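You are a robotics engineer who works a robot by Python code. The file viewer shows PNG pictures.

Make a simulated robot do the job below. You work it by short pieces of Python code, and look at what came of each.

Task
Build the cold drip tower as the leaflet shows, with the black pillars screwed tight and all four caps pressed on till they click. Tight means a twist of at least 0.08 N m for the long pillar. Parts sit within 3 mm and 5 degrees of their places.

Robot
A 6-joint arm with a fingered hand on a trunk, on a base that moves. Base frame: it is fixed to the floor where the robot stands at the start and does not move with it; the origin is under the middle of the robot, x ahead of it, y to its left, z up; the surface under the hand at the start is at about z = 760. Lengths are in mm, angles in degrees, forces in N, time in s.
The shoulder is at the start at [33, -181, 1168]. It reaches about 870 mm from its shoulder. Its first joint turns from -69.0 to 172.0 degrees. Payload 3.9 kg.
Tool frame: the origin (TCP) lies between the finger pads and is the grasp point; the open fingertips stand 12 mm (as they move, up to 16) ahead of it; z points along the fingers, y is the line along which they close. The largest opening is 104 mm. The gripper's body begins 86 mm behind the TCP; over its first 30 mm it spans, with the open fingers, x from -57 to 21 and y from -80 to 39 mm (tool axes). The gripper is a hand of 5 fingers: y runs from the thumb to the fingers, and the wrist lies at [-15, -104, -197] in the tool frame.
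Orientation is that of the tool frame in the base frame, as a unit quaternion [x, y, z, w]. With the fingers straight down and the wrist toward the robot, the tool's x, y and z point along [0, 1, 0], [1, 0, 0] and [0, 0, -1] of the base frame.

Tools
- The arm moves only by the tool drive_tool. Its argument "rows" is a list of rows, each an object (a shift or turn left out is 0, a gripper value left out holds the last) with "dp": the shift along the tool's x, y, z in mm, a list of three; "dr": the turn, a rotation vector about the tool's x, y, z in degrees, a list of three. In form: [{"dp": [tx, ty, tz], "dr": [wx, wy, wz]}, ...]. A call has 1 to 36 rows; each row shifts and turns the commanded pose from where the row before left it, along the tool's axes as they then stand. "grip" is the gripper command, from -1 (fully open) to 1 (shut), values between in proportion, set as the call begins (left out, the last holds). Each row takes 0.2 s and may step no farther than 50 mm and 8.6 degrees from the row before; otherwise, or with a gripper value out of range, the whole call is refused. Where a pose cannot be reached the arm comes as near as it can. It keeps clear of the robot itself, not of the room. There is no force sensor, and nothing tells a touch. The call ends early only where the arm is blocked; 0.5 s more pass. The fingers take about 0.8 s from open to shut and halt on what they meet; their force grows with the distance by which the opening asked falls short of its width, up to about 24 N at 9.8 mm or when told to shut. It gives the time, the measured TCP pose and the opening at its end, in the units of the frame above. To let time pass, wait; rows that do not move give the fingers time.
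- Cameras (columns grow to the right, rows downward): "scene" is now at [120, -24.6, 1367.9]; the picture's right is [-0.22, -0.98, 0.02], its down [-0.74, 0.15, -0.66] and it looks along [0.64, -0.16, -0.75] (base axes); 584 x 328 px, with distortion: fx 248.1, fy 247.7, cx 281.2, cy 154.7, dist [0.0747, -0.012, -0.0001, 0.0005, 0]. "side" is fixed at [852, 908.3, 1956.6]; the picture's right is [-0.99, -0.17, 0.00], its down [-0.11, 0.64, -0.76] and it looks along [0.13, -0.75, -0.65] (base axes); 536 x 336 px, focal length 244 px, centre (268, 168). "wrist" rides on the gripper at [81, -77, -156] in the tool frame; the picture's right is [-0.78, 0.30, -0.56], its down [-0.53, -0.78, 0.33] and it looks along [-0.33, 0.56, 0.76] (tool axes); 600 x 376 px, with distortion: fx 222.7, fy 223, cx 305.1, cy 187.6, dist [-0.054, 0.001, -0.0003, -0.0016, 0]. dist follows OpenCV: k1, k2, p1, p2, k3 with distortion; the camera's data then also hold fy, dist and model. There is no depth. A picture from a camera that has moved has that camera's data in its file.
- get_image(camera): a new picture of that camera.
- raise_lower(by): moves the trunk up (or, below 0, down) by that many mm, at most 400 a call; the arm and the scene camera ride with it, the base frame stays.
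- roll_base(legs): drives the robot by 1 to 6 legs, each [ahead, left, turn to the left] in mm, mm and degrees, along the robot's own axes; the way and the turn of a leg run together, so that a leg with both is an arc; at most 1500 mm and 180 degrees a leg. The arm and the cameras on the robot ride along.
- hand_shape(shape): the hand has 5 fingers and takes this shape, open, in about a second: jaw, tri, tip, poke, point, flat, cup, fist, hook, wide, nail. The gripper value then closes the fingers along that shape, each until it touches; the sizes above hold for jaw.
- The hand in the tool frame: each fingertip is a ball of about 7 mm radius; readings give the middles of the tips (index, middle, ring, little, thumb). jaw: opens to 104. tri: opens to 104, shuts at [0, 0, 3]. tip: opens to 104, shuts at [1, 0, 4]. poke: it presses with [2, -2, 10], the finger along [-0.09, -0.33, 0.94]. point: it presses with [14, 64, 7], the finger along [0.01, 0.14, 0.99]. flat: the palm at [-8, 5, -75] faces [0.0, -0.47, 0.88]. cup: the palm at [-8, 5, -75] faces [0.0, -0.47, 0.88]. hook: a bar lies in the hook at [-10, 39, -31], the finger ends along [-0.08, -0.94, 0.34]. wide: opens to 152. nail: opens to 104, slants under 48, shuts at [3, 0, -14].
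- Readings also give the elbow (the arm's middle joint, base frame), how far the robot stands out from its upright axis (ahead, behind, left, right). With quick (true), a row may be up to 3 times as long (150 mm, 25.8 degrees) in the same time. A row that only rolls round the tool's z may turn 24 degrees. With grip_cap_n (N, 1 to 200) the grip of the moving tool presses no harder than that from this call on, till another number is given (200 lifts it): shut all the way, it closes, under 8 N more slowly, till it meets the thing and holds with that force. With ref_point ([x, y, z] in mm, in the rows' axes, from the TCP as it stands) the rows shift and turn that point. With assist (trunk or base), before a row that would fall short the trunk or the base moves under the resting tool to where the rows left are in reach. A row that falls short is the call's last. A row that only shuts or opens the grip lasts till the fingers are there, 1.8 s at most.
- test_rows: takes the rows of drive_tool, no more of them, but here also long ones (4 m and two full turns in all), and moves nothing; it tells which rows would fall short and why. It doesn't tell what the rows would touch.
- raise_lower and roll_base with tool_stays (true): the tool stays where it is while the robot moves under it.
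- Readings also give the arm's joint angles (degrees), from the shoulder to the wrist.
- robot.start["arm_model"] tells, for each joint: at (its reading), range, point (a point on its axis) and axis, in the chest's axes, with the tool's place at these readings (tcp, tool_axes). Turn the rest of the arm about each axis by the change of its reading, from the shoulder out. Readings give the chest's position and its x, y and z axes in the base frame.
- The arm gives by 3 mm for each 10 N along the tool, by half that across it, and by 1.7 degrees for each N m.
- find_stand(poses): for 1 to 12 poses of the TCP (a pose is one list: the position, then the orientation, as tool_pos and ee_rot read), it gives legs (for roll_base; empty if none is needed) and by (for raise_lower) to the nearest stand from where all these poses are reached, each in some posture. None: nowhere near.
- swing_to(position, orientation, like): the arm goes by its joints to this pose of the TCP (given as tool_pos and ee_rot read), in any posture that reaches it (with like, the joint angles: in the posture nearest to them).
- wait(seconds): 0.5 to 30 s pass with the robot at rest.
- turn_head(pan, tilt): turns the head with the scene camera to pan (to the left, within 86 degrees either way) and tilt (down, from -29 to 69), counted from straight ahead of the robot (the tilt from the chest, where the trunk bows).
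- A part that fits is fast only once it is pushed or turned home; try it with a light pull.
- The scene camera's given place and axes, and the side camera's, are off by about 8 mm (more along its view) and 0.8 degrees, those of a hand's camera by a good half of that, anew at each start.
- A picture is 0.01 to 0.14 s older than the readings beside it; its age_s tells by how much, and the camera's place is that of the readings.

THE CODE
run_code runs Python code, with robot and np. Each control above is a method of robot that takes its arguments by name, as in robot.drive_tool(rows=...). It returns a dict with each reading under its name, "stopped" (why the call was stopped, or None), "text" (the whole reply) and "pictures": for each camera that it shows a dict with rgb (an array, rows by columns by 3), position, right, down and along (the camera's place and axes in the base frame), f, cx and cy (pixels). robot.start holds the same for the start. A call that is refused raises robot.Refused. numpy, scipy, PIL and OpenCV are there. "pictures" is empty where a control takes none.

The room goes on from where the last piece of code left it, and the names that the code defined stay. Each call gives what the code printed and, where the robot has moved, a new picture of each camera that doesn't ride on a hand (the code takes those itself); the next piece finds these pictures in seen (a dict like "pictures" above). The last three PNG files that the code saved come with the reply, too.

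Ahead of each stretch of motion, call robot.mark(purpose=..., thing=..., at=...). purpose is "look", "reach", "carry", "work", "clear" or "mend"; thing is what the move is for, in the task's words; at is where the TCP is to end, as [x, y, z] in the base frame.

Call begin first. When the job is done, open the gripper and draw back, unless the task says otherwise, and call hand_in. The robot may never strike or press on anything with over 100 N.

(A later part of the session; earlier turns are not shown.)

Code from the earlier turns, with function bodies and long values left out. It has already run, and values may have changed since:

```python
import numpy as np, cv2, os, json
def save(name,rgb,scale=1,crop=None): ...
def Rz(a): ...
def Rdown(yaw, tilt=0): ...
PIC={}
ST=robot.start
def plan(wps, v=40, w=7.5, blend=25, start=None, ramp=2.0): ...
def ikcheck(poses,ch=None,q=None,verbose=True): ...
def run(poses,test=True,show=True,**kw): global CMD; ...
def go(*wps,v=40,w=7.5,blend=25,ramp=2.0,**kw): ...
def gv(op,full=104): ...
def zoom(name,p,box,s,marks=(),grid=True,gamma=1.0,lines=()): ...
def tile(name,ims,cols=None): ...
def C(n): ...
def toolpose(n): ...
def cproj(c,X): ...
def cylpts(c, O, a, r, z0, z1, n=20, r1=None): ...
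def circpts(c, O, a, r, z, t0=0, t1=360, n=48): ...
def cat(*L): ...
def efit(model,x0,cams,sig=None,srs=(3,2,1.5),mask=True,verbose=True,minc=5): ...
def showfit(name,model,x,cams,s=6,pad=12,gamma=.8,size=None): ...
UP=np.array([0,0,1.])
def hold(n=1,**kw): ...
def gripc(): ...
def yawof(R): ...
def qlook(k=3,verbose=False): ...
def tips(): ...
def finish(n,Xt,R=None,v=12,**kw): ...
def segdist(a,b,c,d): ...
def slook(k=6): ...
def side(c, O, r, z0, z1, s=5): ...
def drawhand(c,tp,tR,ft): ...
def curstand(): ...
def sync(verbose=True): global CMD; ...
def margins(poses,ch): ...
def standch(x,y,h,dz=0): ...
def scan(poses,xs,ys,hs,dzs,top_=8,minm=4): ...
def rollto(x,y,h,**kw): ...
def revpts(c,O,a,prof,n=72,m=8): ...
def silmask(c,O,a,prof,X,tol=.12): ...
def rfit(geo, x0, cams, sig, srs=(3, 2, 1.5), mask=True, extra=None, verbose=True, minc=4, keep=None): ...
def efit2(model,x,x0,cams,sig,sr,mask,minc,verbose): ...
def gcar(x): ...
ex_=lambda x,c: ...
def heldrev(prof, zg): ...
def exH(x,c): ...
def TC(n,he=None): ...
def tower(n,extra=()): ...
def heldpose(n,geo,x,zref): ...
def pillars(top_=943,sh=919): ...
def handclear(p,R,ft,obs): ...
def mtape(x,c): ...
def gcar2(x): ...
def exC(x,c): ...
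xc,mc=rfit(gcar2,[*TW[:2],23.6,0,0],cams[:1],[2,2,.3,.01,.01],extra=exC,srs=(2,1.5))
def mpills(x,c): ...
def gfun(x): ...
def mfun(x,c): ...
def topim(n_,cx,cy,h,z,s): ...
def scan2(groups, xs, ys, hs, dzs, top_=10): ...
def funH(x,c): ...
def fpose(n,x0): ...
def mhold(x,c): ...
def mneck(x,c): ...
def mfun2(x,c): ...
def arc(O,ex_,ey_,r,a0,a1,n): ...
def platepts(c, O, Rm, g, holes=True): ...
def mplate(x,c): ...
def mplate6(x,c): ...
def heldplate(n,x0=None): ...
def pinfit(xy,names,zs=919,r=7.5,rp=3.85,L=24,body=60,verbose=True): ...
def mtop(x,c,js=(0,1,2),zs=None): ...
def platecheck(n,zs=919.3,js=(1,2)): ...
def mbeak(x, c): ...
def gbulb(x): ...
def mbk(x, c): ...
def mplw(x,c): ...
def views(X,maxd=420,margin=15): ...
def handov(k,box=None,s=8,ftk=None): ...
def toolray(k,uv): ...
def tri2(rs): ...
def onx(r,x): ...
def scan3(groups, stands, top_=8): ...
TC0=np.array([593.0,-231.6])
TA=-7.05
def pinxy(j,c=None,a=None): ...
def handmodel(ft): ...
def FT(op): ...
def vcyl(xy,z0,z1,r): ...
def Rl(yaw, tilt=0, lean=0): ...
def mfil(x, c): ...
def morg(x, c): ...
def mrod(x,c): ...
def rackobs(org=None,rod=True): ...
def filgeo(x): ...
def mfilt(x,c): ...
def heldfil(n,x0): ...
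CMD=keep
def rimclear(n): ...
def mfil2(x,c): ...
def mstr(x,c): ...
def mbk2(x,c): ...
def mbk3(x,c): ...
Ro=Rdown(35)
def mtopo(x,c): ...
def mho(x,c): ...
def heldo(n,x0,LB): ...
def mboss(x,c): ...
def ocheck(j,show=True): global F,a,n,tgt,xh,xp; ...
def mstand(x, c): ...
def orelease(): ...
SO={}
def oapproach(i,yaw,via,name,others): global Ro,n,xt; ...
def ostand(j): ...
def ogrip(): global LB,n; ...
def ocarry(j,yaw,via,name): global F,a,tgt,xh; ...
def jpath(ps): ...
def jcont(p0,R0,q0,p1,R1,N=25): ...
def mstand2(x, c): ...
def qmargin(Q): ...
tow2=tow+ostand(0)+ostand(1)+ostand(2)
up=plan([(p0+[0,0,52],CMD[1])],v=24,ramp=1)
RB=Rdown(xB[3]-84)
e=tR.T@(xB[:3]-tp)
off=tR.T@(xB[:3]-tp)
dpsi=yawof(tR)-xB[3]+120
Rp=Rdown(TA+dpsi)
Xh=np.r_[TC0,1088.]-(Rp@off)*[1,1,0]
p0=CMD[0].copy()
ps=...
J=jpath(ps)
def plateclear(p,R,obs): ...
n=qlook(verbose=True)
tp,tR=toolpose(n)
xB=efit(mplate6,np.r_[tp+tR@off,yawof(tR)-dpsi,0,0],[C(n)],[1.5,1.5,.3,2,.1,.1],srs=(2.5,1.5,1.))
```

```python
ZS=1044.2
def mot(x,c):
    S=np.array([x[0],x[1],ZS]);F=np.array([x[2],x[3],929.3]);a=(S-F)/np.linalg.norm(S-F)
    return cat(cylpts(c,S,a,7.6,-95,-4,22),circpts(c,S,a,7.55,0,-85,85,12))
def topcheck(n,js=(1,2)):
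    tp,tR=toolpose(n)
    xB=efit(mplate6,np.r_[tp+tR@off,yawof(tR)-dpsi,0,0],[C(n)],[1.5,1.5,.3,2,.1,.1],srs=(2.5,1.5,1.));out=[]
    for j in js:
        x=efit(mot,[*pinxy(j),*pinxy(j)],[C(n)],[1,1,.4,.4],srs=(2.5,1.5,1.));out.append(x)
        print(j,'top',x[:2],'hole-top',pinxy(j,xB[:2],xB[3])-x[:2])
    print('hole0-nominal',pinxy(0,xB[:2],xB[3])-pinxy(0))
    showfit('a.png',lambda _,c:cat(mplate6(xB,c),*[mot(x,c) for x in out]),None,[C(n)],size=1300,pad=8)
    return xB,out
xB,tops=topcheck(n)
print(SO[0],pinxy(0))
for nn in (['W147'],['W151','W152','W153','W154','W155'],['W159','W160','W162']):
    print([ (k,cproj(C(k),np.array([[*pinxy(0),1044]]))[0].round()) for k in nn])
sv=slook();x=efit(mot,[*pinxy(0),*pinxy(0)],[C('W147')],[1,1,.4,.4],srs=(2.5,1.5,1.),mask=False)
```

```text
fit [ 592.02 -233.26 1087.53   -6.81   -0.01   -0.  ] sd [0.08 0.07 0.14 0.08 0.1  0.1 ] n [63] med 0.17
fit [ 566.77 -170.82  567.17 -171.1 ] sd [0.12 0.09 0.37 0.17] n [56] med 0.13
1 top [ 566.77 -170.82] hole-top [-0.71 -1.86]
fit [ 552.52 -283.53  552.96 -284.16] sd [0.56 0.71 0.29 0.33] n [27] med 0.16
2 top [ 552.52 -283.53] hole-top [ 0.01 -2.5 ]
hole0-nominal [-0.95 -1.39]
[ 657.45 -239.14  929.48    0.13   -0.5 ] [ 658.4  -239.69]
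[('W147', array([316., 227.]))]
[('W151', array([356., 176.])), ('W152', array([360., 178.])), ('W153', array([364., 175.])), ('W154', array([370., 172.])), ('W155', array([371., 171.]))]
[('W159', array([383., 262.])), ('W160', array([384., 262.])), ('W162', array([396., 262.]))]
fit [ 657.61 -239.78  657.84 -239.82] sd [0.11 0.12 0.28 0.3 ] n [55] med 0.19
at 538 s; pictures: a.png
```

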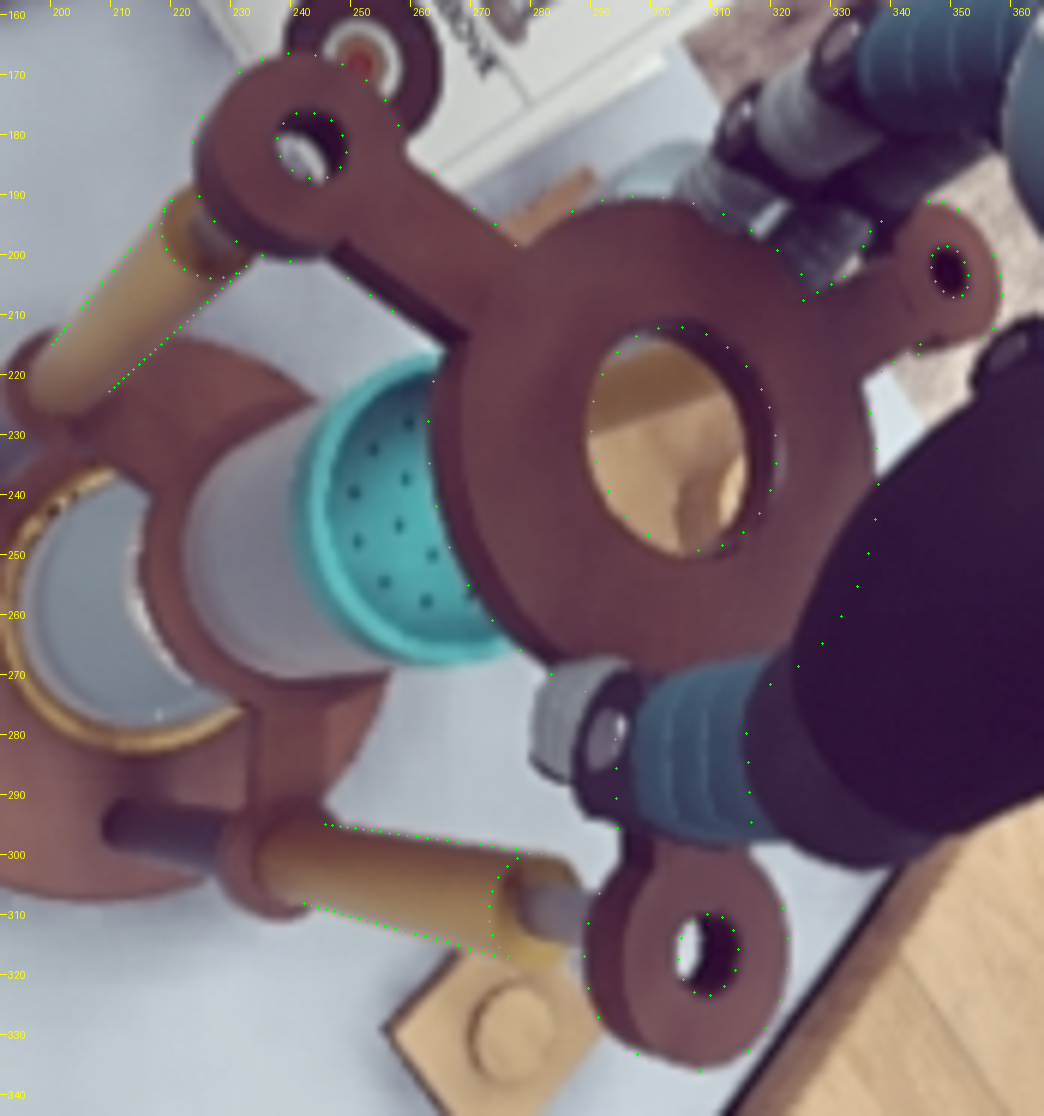

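```python
T2=np.array([592.4,-231.45,-7.15])
go((CMD[0]+np.r_[T2[:2]-xB[:2],-8.5],Rz(T2[2]-xB[3])@CMD[1]),v=4)
n=qlook(verbose=True);xB,tops=topcheck(n)
```

```text
t 539.6 stop None pos [591.8, -231.7, 1078.1] err [-0.9  -0.11 -1.4 ] rot err [ 0.    0.   -0.02] open 64.0 j [17.5, 64.8, 0.0, 85.5, 75.8, -70.6, -20.2]
W168: 138 lm, corr [ 0.82 -0.5  -0.98  0.    0.01 -0.02] med 0.05 tool [ 591.94 -232.59 1078.66] vs cmd [-0.76 -1.01 -0.84] [-0.05 -0.   -0.02]
fit [ 592.14 -230.26 1079.45   -8.1    -0.     -0.  ] sd [0.08 0.07 0.14 0.08 0.1  0.1 ] n [63] med 0.17
fit [ 566.76 -170.62  567.05 -170.98] sd [0.12 0.09 0.37 0.17] n [55] med 0.14
1 top [ 566.76 -170.62] hole-top [0.8  1.51]
fit [ 552.31 -283.79  553.19 -284.  ] sd [0.59 0.79 0.29 0.34] n [23] med 0.19
2 top [ 552.31 -283.79] hole-top [-0.83  1.67]
hole0-nominal [-1.02  0.15]
at 540 s; pictures: scene, side, a.png
```

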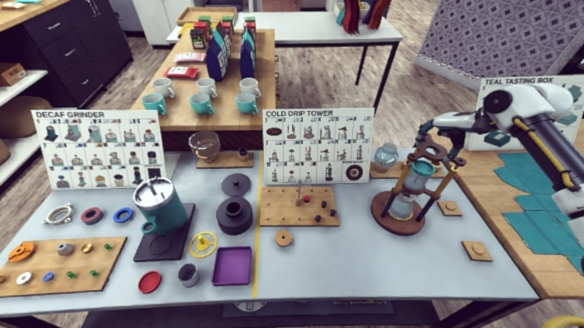

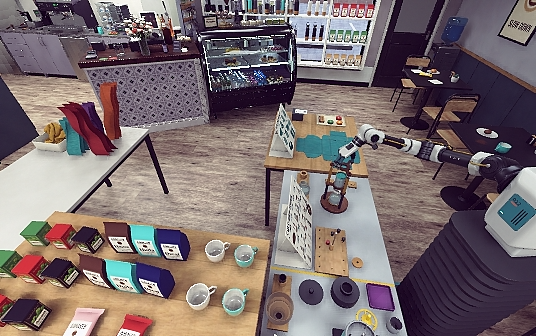

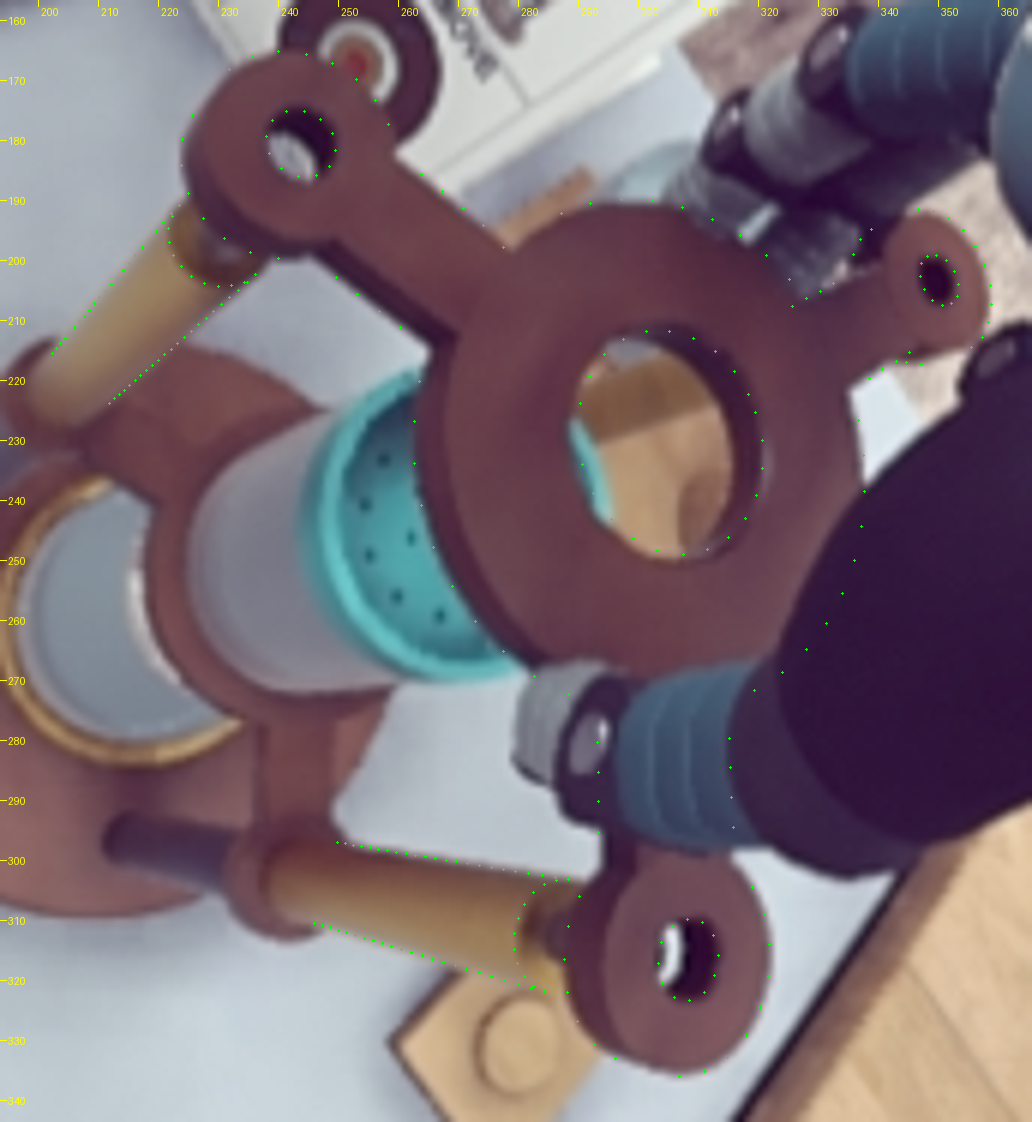

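```python
def platefix(dz):
    global off,dpsi
    tp,tR=toolpose(n);off=tR.T@(xB[:3]-tp);dpsi=yawof(tR)-xB[3]
    Q=Rz(T2[2]-xB[3]);tpn=np.r_[T2[:2],xB[2]+dz]+Q@(tp-xB[:3]);return CMD[0]+tpn-tp,Q@CMD[1]
T2=np.array([592.4,-231.35,-7.15])
go(platefix(-1.5),v=3)
n=qlook(verbose=True);xB,tops=topcheck(n);print(tips())
```

```text
t 540.3 stop None pos [593.4, -231.8, 1076.4] err [ 0.41  0.88 -1.6 ] rot err [ 0.06  0.1  -0.2 ] open 63.7 j [18.6, 64.0, 0.0, 84.5, 75.7, -71.4, -21.7]
W169: 137 lm, corr [-0.19 -0.4  -0.1   0.08  0.07  0.01] med 0.06 tool [ 593.61 -232.41 1076.54] vs cmd [ 0.61  0.27 -1.46] [ 0.06  0.06 -0.17]
fit [ 593.85 -230.3  1077.48   -7.03   -0.02    0.03] sd [0.08 0.07 0.14 0.08 0.1  0.1 ] n [63] med 0.17
fit [ 566.97 -170.67  567.08 -171.08] sd [0.12 0.09 0.37 0.17] n [55] med 0.14
1 top [ 566.97 -170.67] hole-top [1.16 1.05]
fit [ 552.83 -283.38  553.1  -284.05] sd [0.59 0.78 0.29 0.34] n [22] med 0.19
2 top [ 552.83 -283.38] hole-top [1.34 0.47]
hole0-nominal [0.86 1.32]
[[9.2, 40.5, 4.1], [-9.5, 38.7, 3.6], [-0.3, -39.2, 3.1]]
at 540 s; pictures: scene, side, a.png
```

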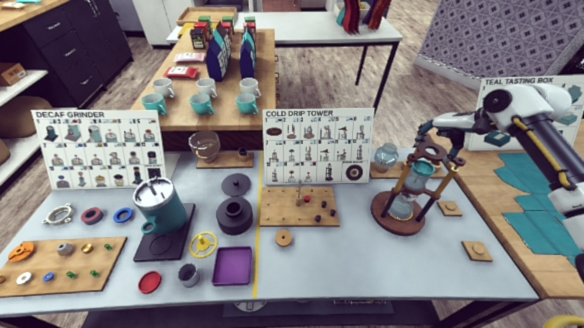

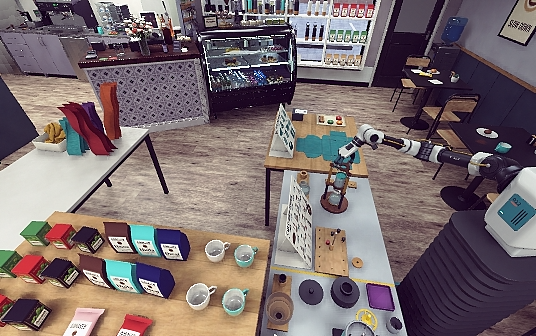

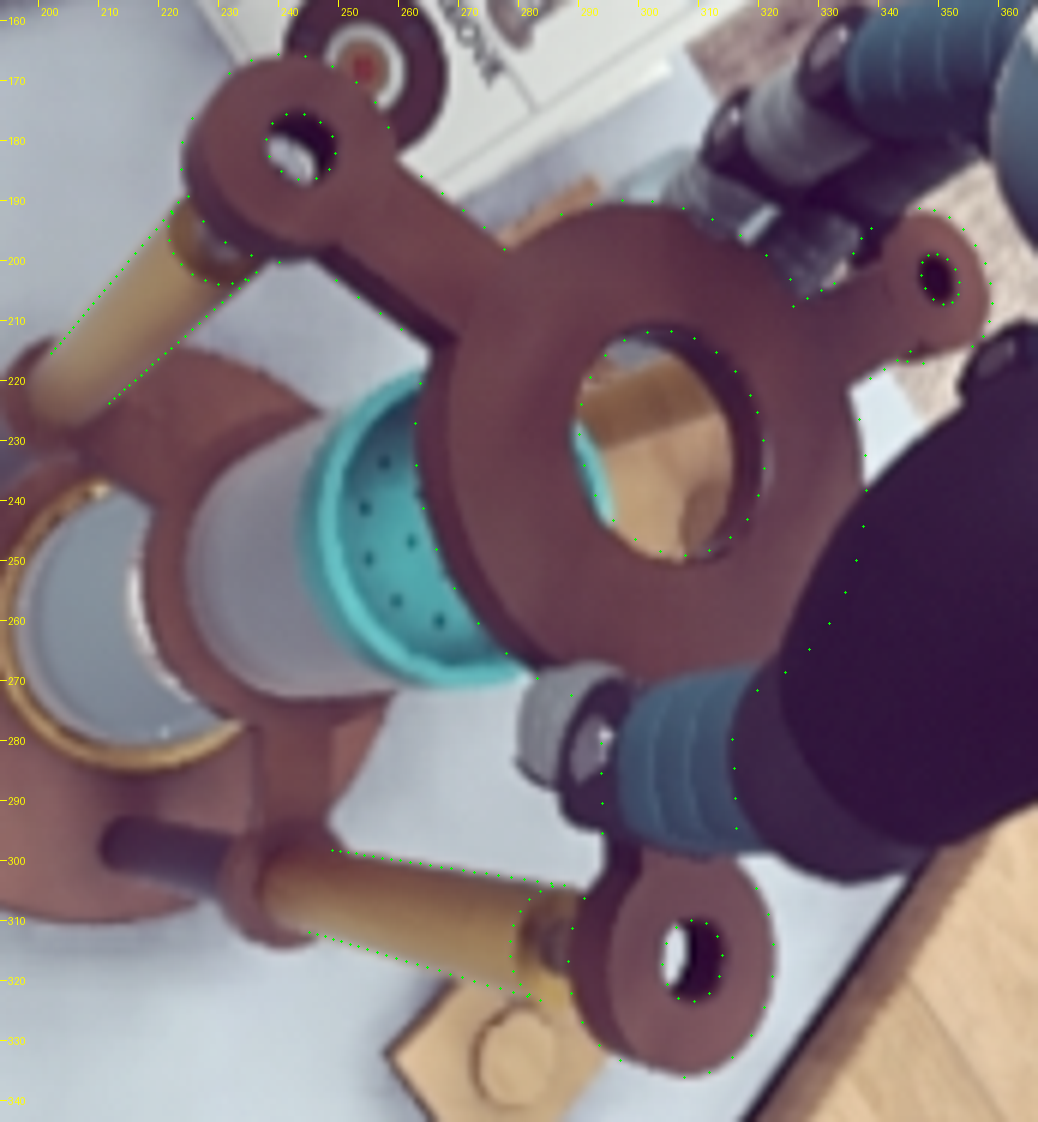

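```python
p0=CMD[0].copy();d=np.array([-1.0,-.9,0])
run([(p0+d*.8+[0,0,-.5],CMD[1]),(p0+d+[0,0,-2],CMD[1]),(p0+d+[0,0,-4.5],CMD[1]),(p0+d+[0,0,-7.5],CMD[1]),(p0+d+[0,0,-10],CMD[1])])
n=qlook(verbose=True);xB,tops=topcheck(n);print(tips())
print(efit(mplate6,xB,[C(n)],[1.5,1.5,1.5,2,2,2],srs=(2.5,1.5,1.)))
```

```text
t 541.6 stop None pos [593.4, -231.8, 1067.7] err [ 1.41  1.78 -0.3 ] rot err [ 0.06  0.1  -0.2 ] open 63.7 j [17.5, 63.8, 0.0, 84.2, 75.8, -70.4, -22.3]
W170: 141 lm, corr [ 0.76  0.19 -0.46  0.   -0.01 -0.02] med 0.06 tool [ 591.9  -233.87 1067.31] vs cmd [-0.1  -0.29 -0.69] [ 0.04  0.06 -0.12]
fit [ 592.12 -231.75 1068.21   -6.86   -0.02    0.02] sd [0.08 0.07 0.14 0.08 0.1  0.1 ] n [58] med 0.16
fit [ 566.92 -170.86  566.92 -170.96] sd [0.16 0.1  0.37 0.18] n [49] med 0.18
1 top [ 566.92 -170.86] hole-top [-0.69 -0.29]
fit [ 552.49 -283.92  553.04 -284.12] sd [0.63 0.81 0.31 0.34] n [18] med 0.18
2 top [ 552.49 -283.92] hole-top [ 0.11 -0.55]
hole0-nominal [-0.85  0.07]
[[9.2, 40.5, 4.1], [-9.5, 38.7, 3.6], [-0.3, -39.2, 3.1]]
fit [ 592.25 -231.71 1067.6    -6.97   -0.11    1.21] sd [0.12 0.08 0.4  0.22 0.45 0.75] n [59] med 0.17
[ 592.25 -231.71 1067.6    -6.97   -0.11    1.21]
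at 542 s; pictures: scene, side, a.png
```

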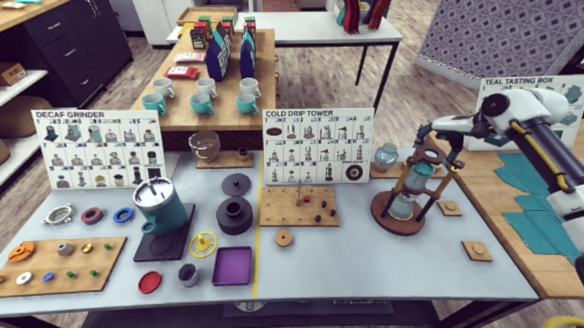

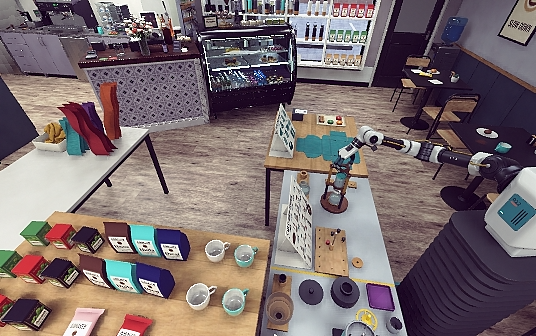

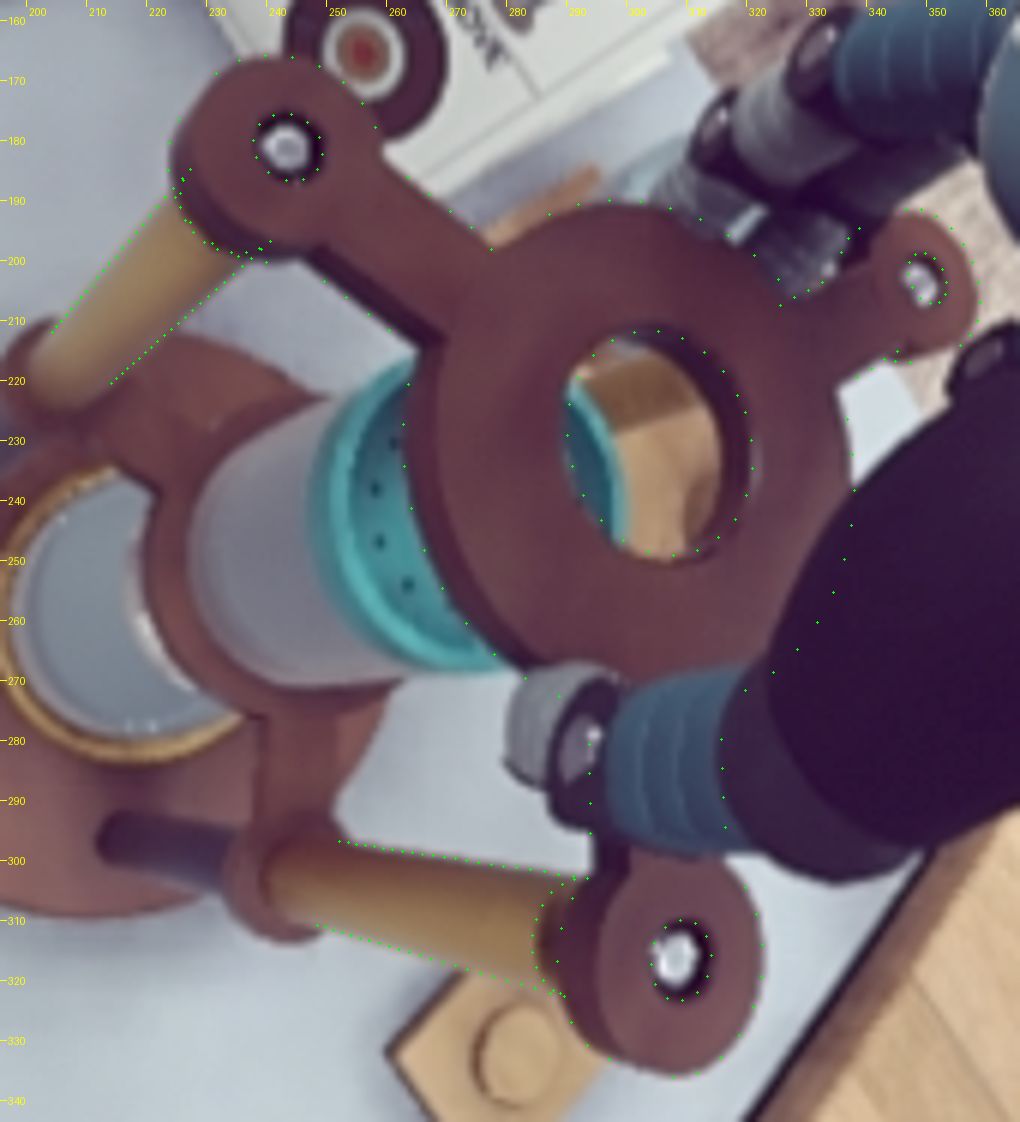

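```python
go((CMD[0]+[.3,.3,-15.3],CMD[1]),v=5)
n=qlook(verbose=True);tp,tR=toolpose(n);print(tips())
xB=efit(mplate6,np.r_[tp+tR@off,yawof(tR)-dpsi,0,0],[C(n)],[1.5,1.5,.5,2,.5,.5],srs=(2.5,1.5,1.))
showfit('a.png',mplate6,xB,[C(n)],size=1000,pad=20)
names=['W70','W71','W72','W134','W4']
tile('b.png',[side(C(k),xy,18,760,810,10) for xy,k in [((554.7,55.6),'W134'),((554.7,55.6),'W71'),((611.8,29.4),'W71'),((611.8,29.4),'W110'),((554.7,55.6),'W116'),((576.4,2),'W116'),((645,88),'W71'),((645,88),'W134'),((645,88),'W135'),((554.7,55.6),'W135')]],5)
```

```text
t 543.1 stop None pos [591.5, -232.2, 1053.1] err [-0.79  1.08  0.4 ] rot err [ 0.04 -0.16 -0.35] open 64.1 j [16.8, 62.6, 0.0, 83.3, 75.0, -69.1, -23.3]
W171: 138 lm, corr [-0.05 -0.38  0.09 -0.07  0.01  0.05] med 0.07 tool [ 592.2  -233.44 1054.01] vs cmd [-0.09 -0.16  1.31] [ 0.03 -0.07 -0.2 ]
[[9.2, 40.5, 4.1], [-9.5, 38.7, 3.6], [-0.3, -39.2, 3.1]]
fit [ 592.51 -231.59 1054.96   -6.49   -0.19   -0.32] sd [0.11 0.08 0.24 0.17 0.35 0.37] n [61] med 0.19
at 543 s; pictures: scene, side, a.png, b.png
```

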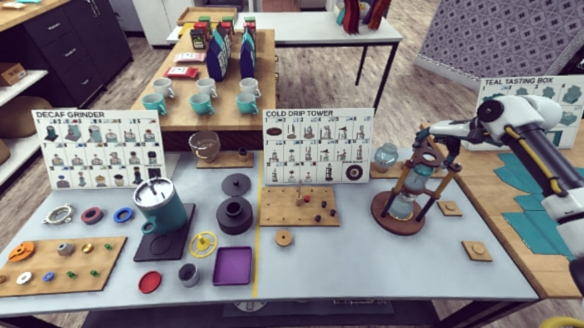

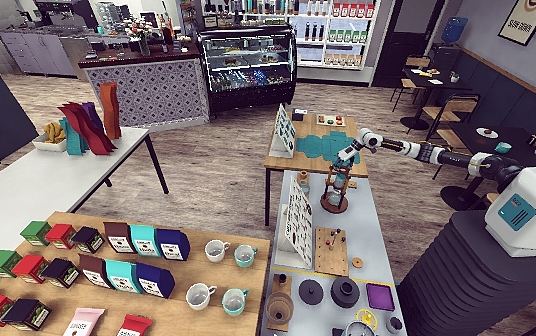

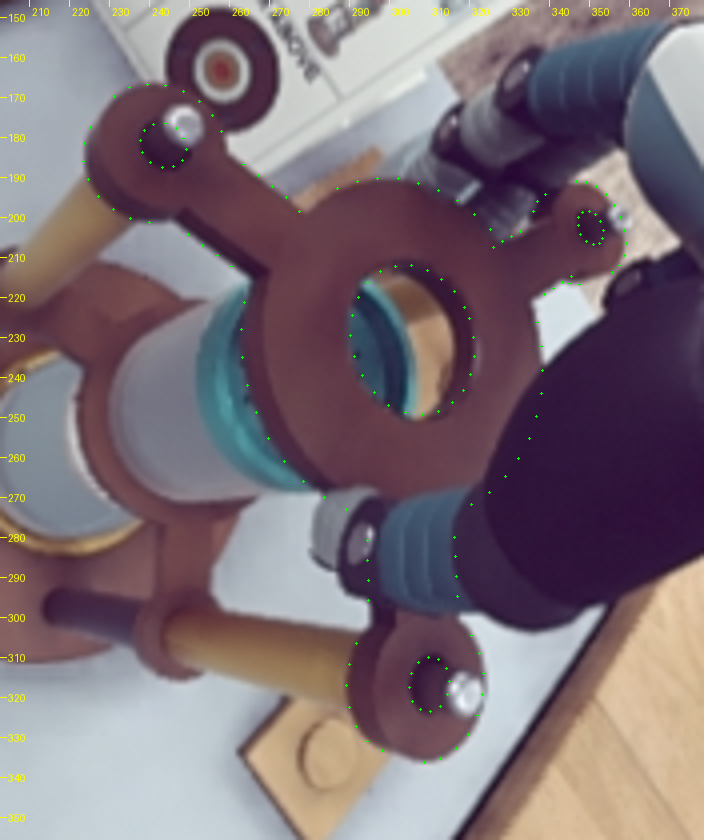

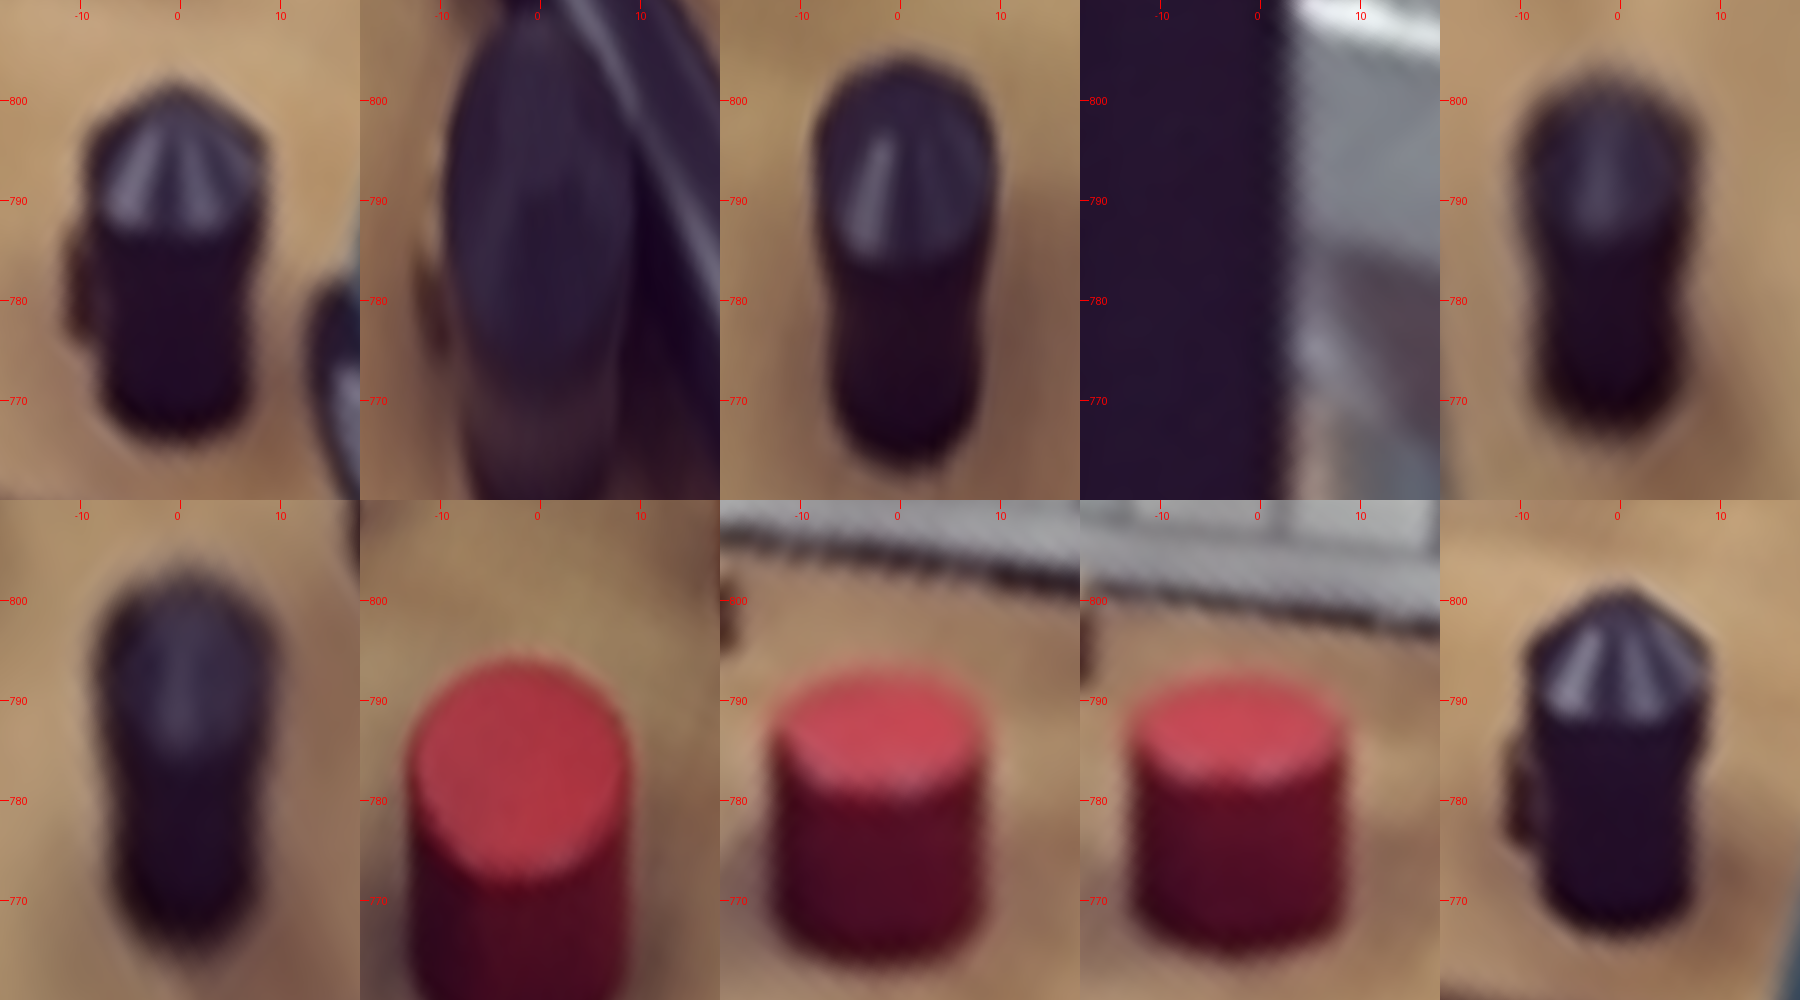

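```python
robot.mark(purpose='clear',thing='second three-armed plate',at=[592,-233,1100])
hold(1,grip=gv(80))
n=qlook(verbose=True)
xB=efit(mplate6,xB,[C(n)],[1.5,1.5,1,2,.5,.5],srs=(2.5,1.5,1.));PB=xB.copy()
def mpin(x,c):
    O=np.array([x[0],x[1],0.]);return cat(cylpts(c,O,UP,3.9,1057,x[2]-2.5,5),circpts(c,O,UP,3.9,x[2]-1.2,100,260,10))
ims=[]
for j in range(3):
    x=efit(mpin,[*pinxy(j,xB[:2],xB[3]),1066.3],[C(n)],[.6,.6,.3],srs=(1.5,1.2,1.),mask=False);print(j,pinxy(j,xB[:2],xB[3]))
    uv=cproj(C(n),np.array([[x[0],x[1],1060]]))[0];ims.append(zoom(None,PIC[n],(int(uv[0]-18),int(uv[1]-18),int(uv[0]+18),int(uv[1]+18)),16,lines=[cproj(C(n),mpin(x,C(n))[0])],gamma=.7))
tile('a.png',ims)
def gcap(x): return np.array([x[0],x[1],x[2]]),UP,[(0,x[3]),(x[4],x[3]),(x[5],x[6]),(x[7],x[8])]
CAPS=[]
for xy,nn in[((554.7,55.6),['W134','W135','W109','W130','W142']),((611.8,29.4),['W71','W109','W130','W142']),((576.4,2),['W71','W109','W130','W142'])]:
    cams=[C(k) for k in nn]
    x,m=rfit(gcap,[*xy,772.3,7.5,14,21,9.2,28.5,1.5],cams,[2,2,.5,.2,2,2,.5,2,1],srs=(3,1.5,1.));CAPS.append(x)
    if len(CAPS)==1: showfit('b.png',m,x,cams[:3],size=600,pad=6)
```

```text
t 544.5 stop None pos [593.5, -232.6, 1050.9] err [ 1.21  0.68 -1.8 ] rot err [ 0.06  0.1  -0.2 ] open 82.3 j [16.8, 62.4, 0.0, 83.2, 74.8, -69.3, -23.4]
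W172: 136 lm, corr [ 0.16 -1.17  0.2  -0.1   0.   -0.06] med 0.06 tool [ 592.35 -233.34 1051.67] vs cmd [ 0.06 -0.06 -1.03] [ 0.03  0.07 -0.16]
fit [ 592.7  -231.55 1054.81   -6.96   -0.47   -0.66] sd [0.11 0.09 0.27 0.16 0.34 0.38] n [61] med 0.19
fit [ 657.53 -239.13 1066.11] sd [0.38 0.17 0.26] n [12] med 0.23
0 [ 658.11 -239.54]
fit [ 566.87 -170.54 1066.25] sd [0.21 0.11 0.29] n [18] med 0.28
1 [ 566.91 -170.91]
fit [ 553.   -284.08 1066.29] sd [0.17 0.2  0.28] n [13] med 0.13
2 [ 553.08 -284.21]
fit [553.35  55.49 772.97   7.66   8.29  21.69   9.33  26.8    3.72] sd [0.03 0.04 0.09 0.04 0.71 0.11 0.04 0.28 0.33] n [117, 146, 122, 116, 0] med 0.09
fit [612.42  28.82 772.35   7.79   6.87  21.37   9.35  28.5    1.5 ] sd [0.03 0.03 0.12 0.04 0.71 0.14 0.04 2.   1.  ] n [118, 118, 118, 116] med 0.11
fit [576.97   1.69 772.2    7.81   6.98  21.43   9.38  28.5    1.5 ] sd [0.03 0.03 0.13 0.04 0.8  0.16 0.03 2.   1.  ] n [120, 118, 118, 110] med 0.11
at 544 s; pictures: scene, side, a.png, b.png
```

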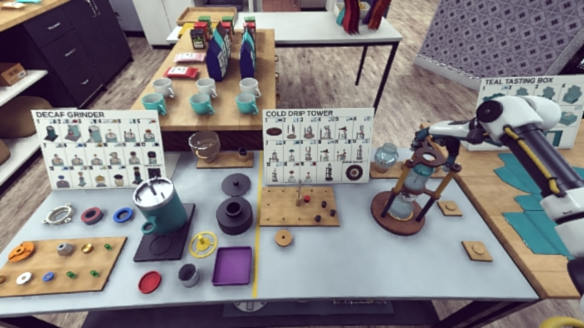

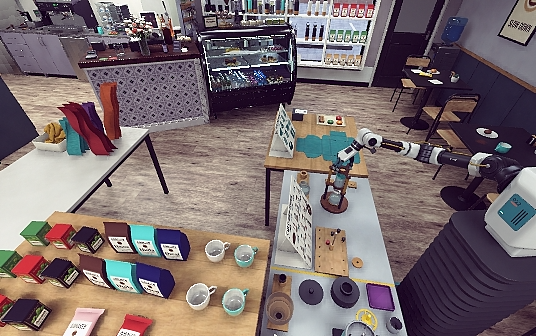

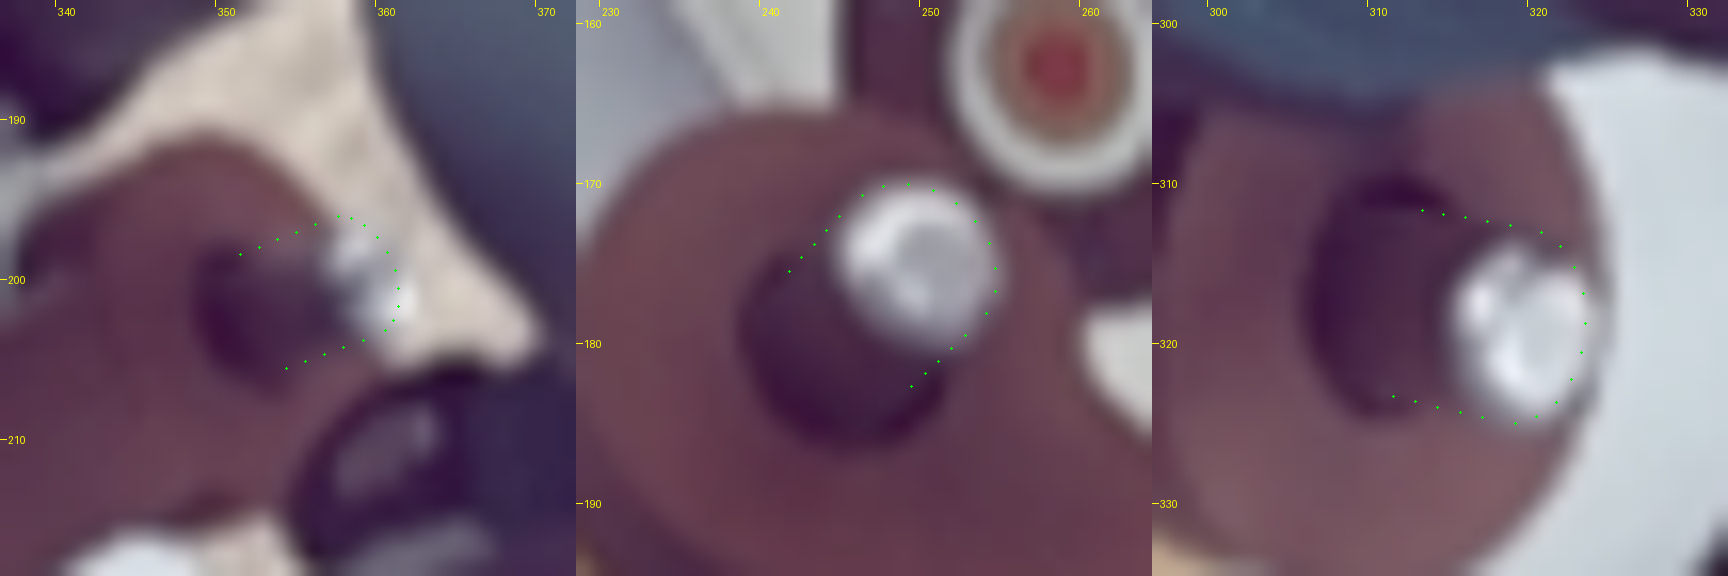

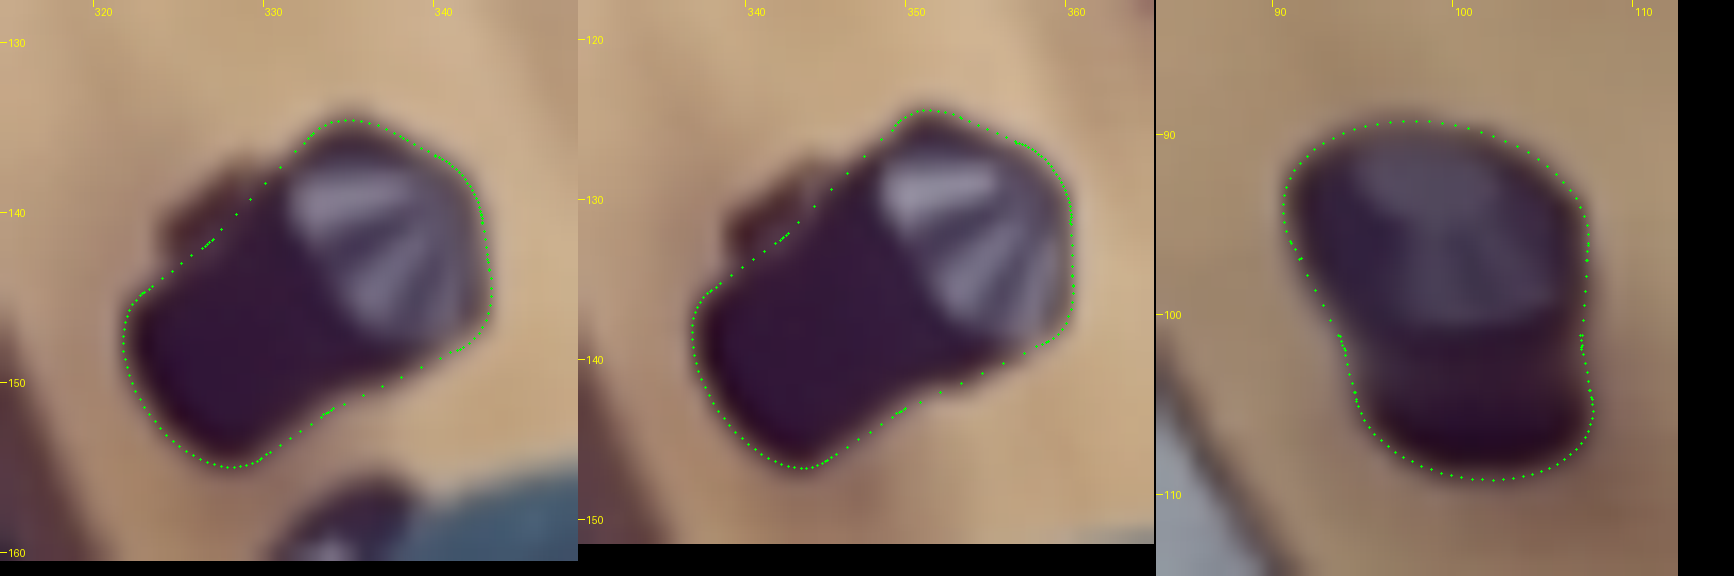

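```python
PINS=[np.array([657.8,-239.4]),np.array([566.9,-170.7]),np.array([553.0,-284.1])]
CXY=[np.array([553.6,55.5]),np.array([612.4,28.8]),np.array([577.,1.7])]
CPROF=[(0,7.6),(12,7.6),(16,9.1),(21.8,9.3),(28.5,1.5)]
tow3=tow2+[vcyl(TC0,1045,1073,36)]+[(np.r_[TC0,1050.],np.r_[p,1050.],13) for p in PINS]
def gcap2(x):
    a=np.array([np.radians(x[3]),np.radians(x[4]),1.]);a/=np.linalg.norm(a);return np.array(x[:3]),a,CPROF
def capapproach(i,yaw,pre,via,name,others,op=34):
    global n,xc,Ro
    Ro=Rdown(yaw);xy=CXY[i]
    robot.mark(purpose='reach',thing=name,at=[*xy.round(1),794.3])
    st=pre[-1] if pre else None
    ps=plan(via+[([*xy,870],Ro),([*xy,818],Ro)],v=40,blend=20,start=st);w_,m_=ikcheck(pre+ps+[(np.r_[xy,794],Ro)]);assert w_<.5
    cl=[round(handclear(p,R,FT(op+2),others)[0]) for p,R in ps+[(np.r_[xy,794],Ro)]];print(cl);assert min(cl)>4
    if pre: run(pre,show=False)
    run(ps,grip=gv(op))
    n=qlook(verbose=True);c=C(n)
    xc,m=rfit(gcap2,[*xy,772.4,0,0],[c],[2,2,.2,.1,.1],srs=(3,1.5,1.))
    showfit('a.png',m,xc,[c],size=500,pad=25)
p0=CMD[0].copy()
pre=plan([(p0+[0,0,34],CMD[1])],v=20,ramp=1)
capapproach(0,55,pre,[(p0+[-3,45,52],Rdown(35)),([560,10,1010],Rdown(52))],'first black cap',tow3+rackobs([])+[vcyl(c,772,801,9.3) for c in CXY[1:]])
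```

```text
ik worst 0.05 margin 27.5 end [ 17.  14.  73.  41. -65. -52.]
[-2, 12, 11, 17, 44, 71, 98, 107, 93, 67, 42, 33, 33, 33, 30]
Traceback (most recent call last):
  File "code199", line 21, in <module>
    capapproach(0,55,pre,[(p0+[-3,45,52],Rdown(35)),([560,10,1010],Rdown(52))],'first black cap',tow3+rackobs([])+[vcyl(c,772,801,9.3) for c in CXY[1:]])
    ~~~~~~~~~~~^^^^^^^^^^^^^^^^^^^^^^^^^^^^^^^^^^^^^^^^^^^^^^^^^^^^^^^^^^^^^^^^^^^^^^^^^^^^^^^^^^^^^^^^^^^^^^^^^^^^^^^^^^^^^^^^^^^^^^^^^^^^^^^^^^^^^^^^^^
  File "code199", line 13, in capapproach
    cl=[round(handclear(p,R,FT(op+2),others)[0]) for p,R in ps+[(np.r_[xy,794],Ro)]];print(cl);assert min(cl)>4
                                                                                                      ^^^^^^^^^
AssertionError
at 544 s; pictures: none, as the robot has not moved
```

```python
hub=[(np.r_[TC0+31*np.array([np.cos(t),np.sin(t)]),1050.],np.r_[TC0+31*np.array([np.cos(t+.52),np.sin(t+.52)]),1050.],5) for t in np.arange(0,6.28,.52)]
tow3=tow2+hub+[(np.r_[TC0,1046.],np.r_[p,1046.],9) for p in PINS]
capapproach(0,55,pre,[(p0+[-3,45,52],Rdown(35)),([560,10,1010],Rdown(52))],'first black cap',tow3+rackobs([])+[vcyl(c,772,801,9.3) for c in CXY[1:]])
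```

```text
ik worst 0.05 margin 27.5 end [ 17.  14.  73.  41. -65. -52.]
[25, 35, 11, 21, 49, 76, 99, 108, 93, 67, 42, 33, 33, 33, 30]
t 548.7 stop None pos [553.1, 55.5, 817.8] err [-0.5  0.  -0.2] rot err [-0.11  0.03 -0.17] open 33.1 j [15.8, 14.6, 0.0, 78.6, 40.7, -68.9, -48.4]
W173: 56 lm, corr [ 0.45 -0.04 -1.01  0.13  0.1  -0.  ] med 0.09 tool [553.3   54.78 817.78] vs cmd [-0.3  -0.72 -0.22] [-0.11  0.14 -0.05]
fit [553.61  56.1  772.4    0.02  -0.03] sd [0.13 0.06 0.2  0.1  0.1 ] n [60] med 0.1
at 549 s; pictures: scene, side, a.png
```

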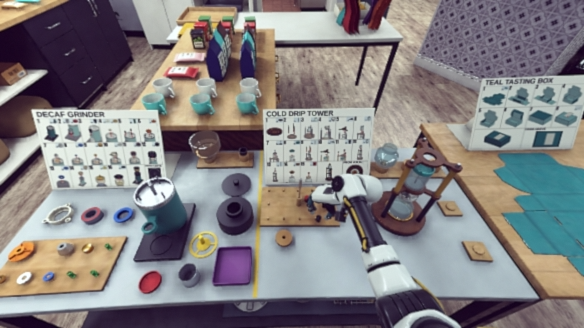

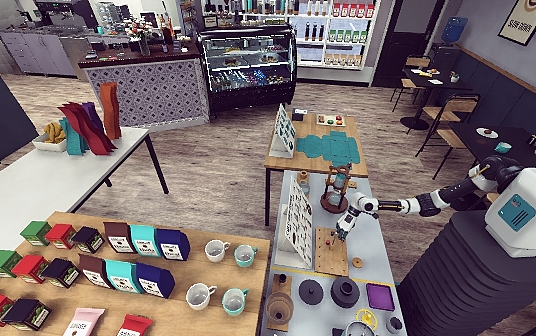

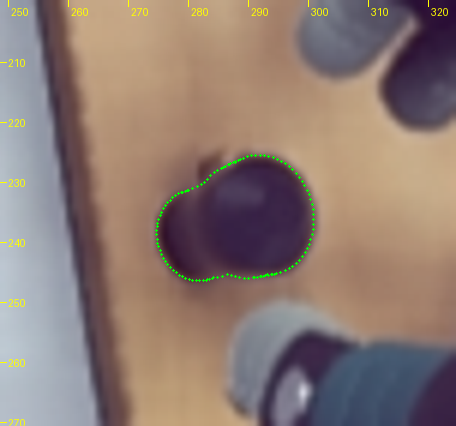

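```python
def capgrip():
    global n,xc,offc
    finish(n,np.r_[xc[:2],794.0]-Ro@[0.2,0.6,0],R=Ro,v=12)
    n=qlook(verbose=True);tp,tR=toolpose(n);e=tR.T@(np.r_[xc[:2],794.]-tp)-[.2,.6,0];print('off',e)
    if np.linalg.norm(e[:2])>2 or abs(e[2])>1.6:
        go((CMD[0]+tR@e*.9,CMD[1]),v=2)
    hold(1,grip=1,grip_cap_n=8);print(tips());assert ST['opening']>5
    n=qlook(verbose=True);tp,tR=toolpose(n);offc=tR.T@(np.r_[xc[:2],772.4]-tp);print('foot in tool',offc,'grip centre',gripc())
capgrip()
def gcapt(x):
    a=np.array([np.radians(x[3]),np.radians(x[4]),-1.]);a/=np.linalg.norm(a);return np.array(x[:3]),a,CPROF
def mcapt(x,c):
    O,a,_=gcapt(x)
    return cat(circpts(c,O,a,7.6,0,-75,40,14),circpts(c,O,a,9.3,21.8,95,265,18))
xct=efit(mcapt,[*offc,0,0],[TC(n)],[1.5,1.5,.3,3,3],srs=(2,1.5,1.),mask=False)
zoom('a.png',PIC[n],(275,200,335,260),16,lines=[cproj(TC(n),mcapt(xct,TC(n))[0])],gamma=.55)
```

```text
t 550.4 stop None pos [552.9, 57.2, 793.4] err [-0.83  0.99 -0.82] rot err [-0.22  0.17 -0.21] open 33.1 j [16.7, 13.6, 0.0, 73.3, 40.9, -65.4, -51.6]
W174: 58 lm, corr [ 0.83 -0.01  0.32 -0.01 -0.06  0.  ] med 0.12 tool [553.32  56.44 793.12] vs cmd [-0.41  0.23 -1.1 ] [-0.27  0.12 -0.11]
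off [-0.63 -0.71 -0.87]
t 551.8 stop None pos [553.2, 57.0, 793.0] err [-0.53  0.79 -1.22] rot err [-0.22  0.17 -0.21] open 11.9 j [16.7, 13.6, 0.0, 73.2, 40.9, -65.3, -51.7]
[[8.1, 10.9, 3.8], [-8.0, 11.5, 4.2], [-0.3, -15.4, 2.9]]
W175: 59 lm, corr [ 0.69  0.28  0.41  0.01 -0.07 -0.01] med 0.11 tool [553.14  56.2  792.88] vs cmd [-0.59 -0.01 -1.35] [-0.28  0.13 -0.12]
foot in tool [-0.4   0.23 20.48] grip centre [-0.4  -0.88  3.63]
fit [-0.62 -0.81 20.48  0.38 -0.23] sd [0.17 0.2  0.3  0.71 0.82] n [28] med 0.07
at 552 s; pictures: scene, side, a.png
```

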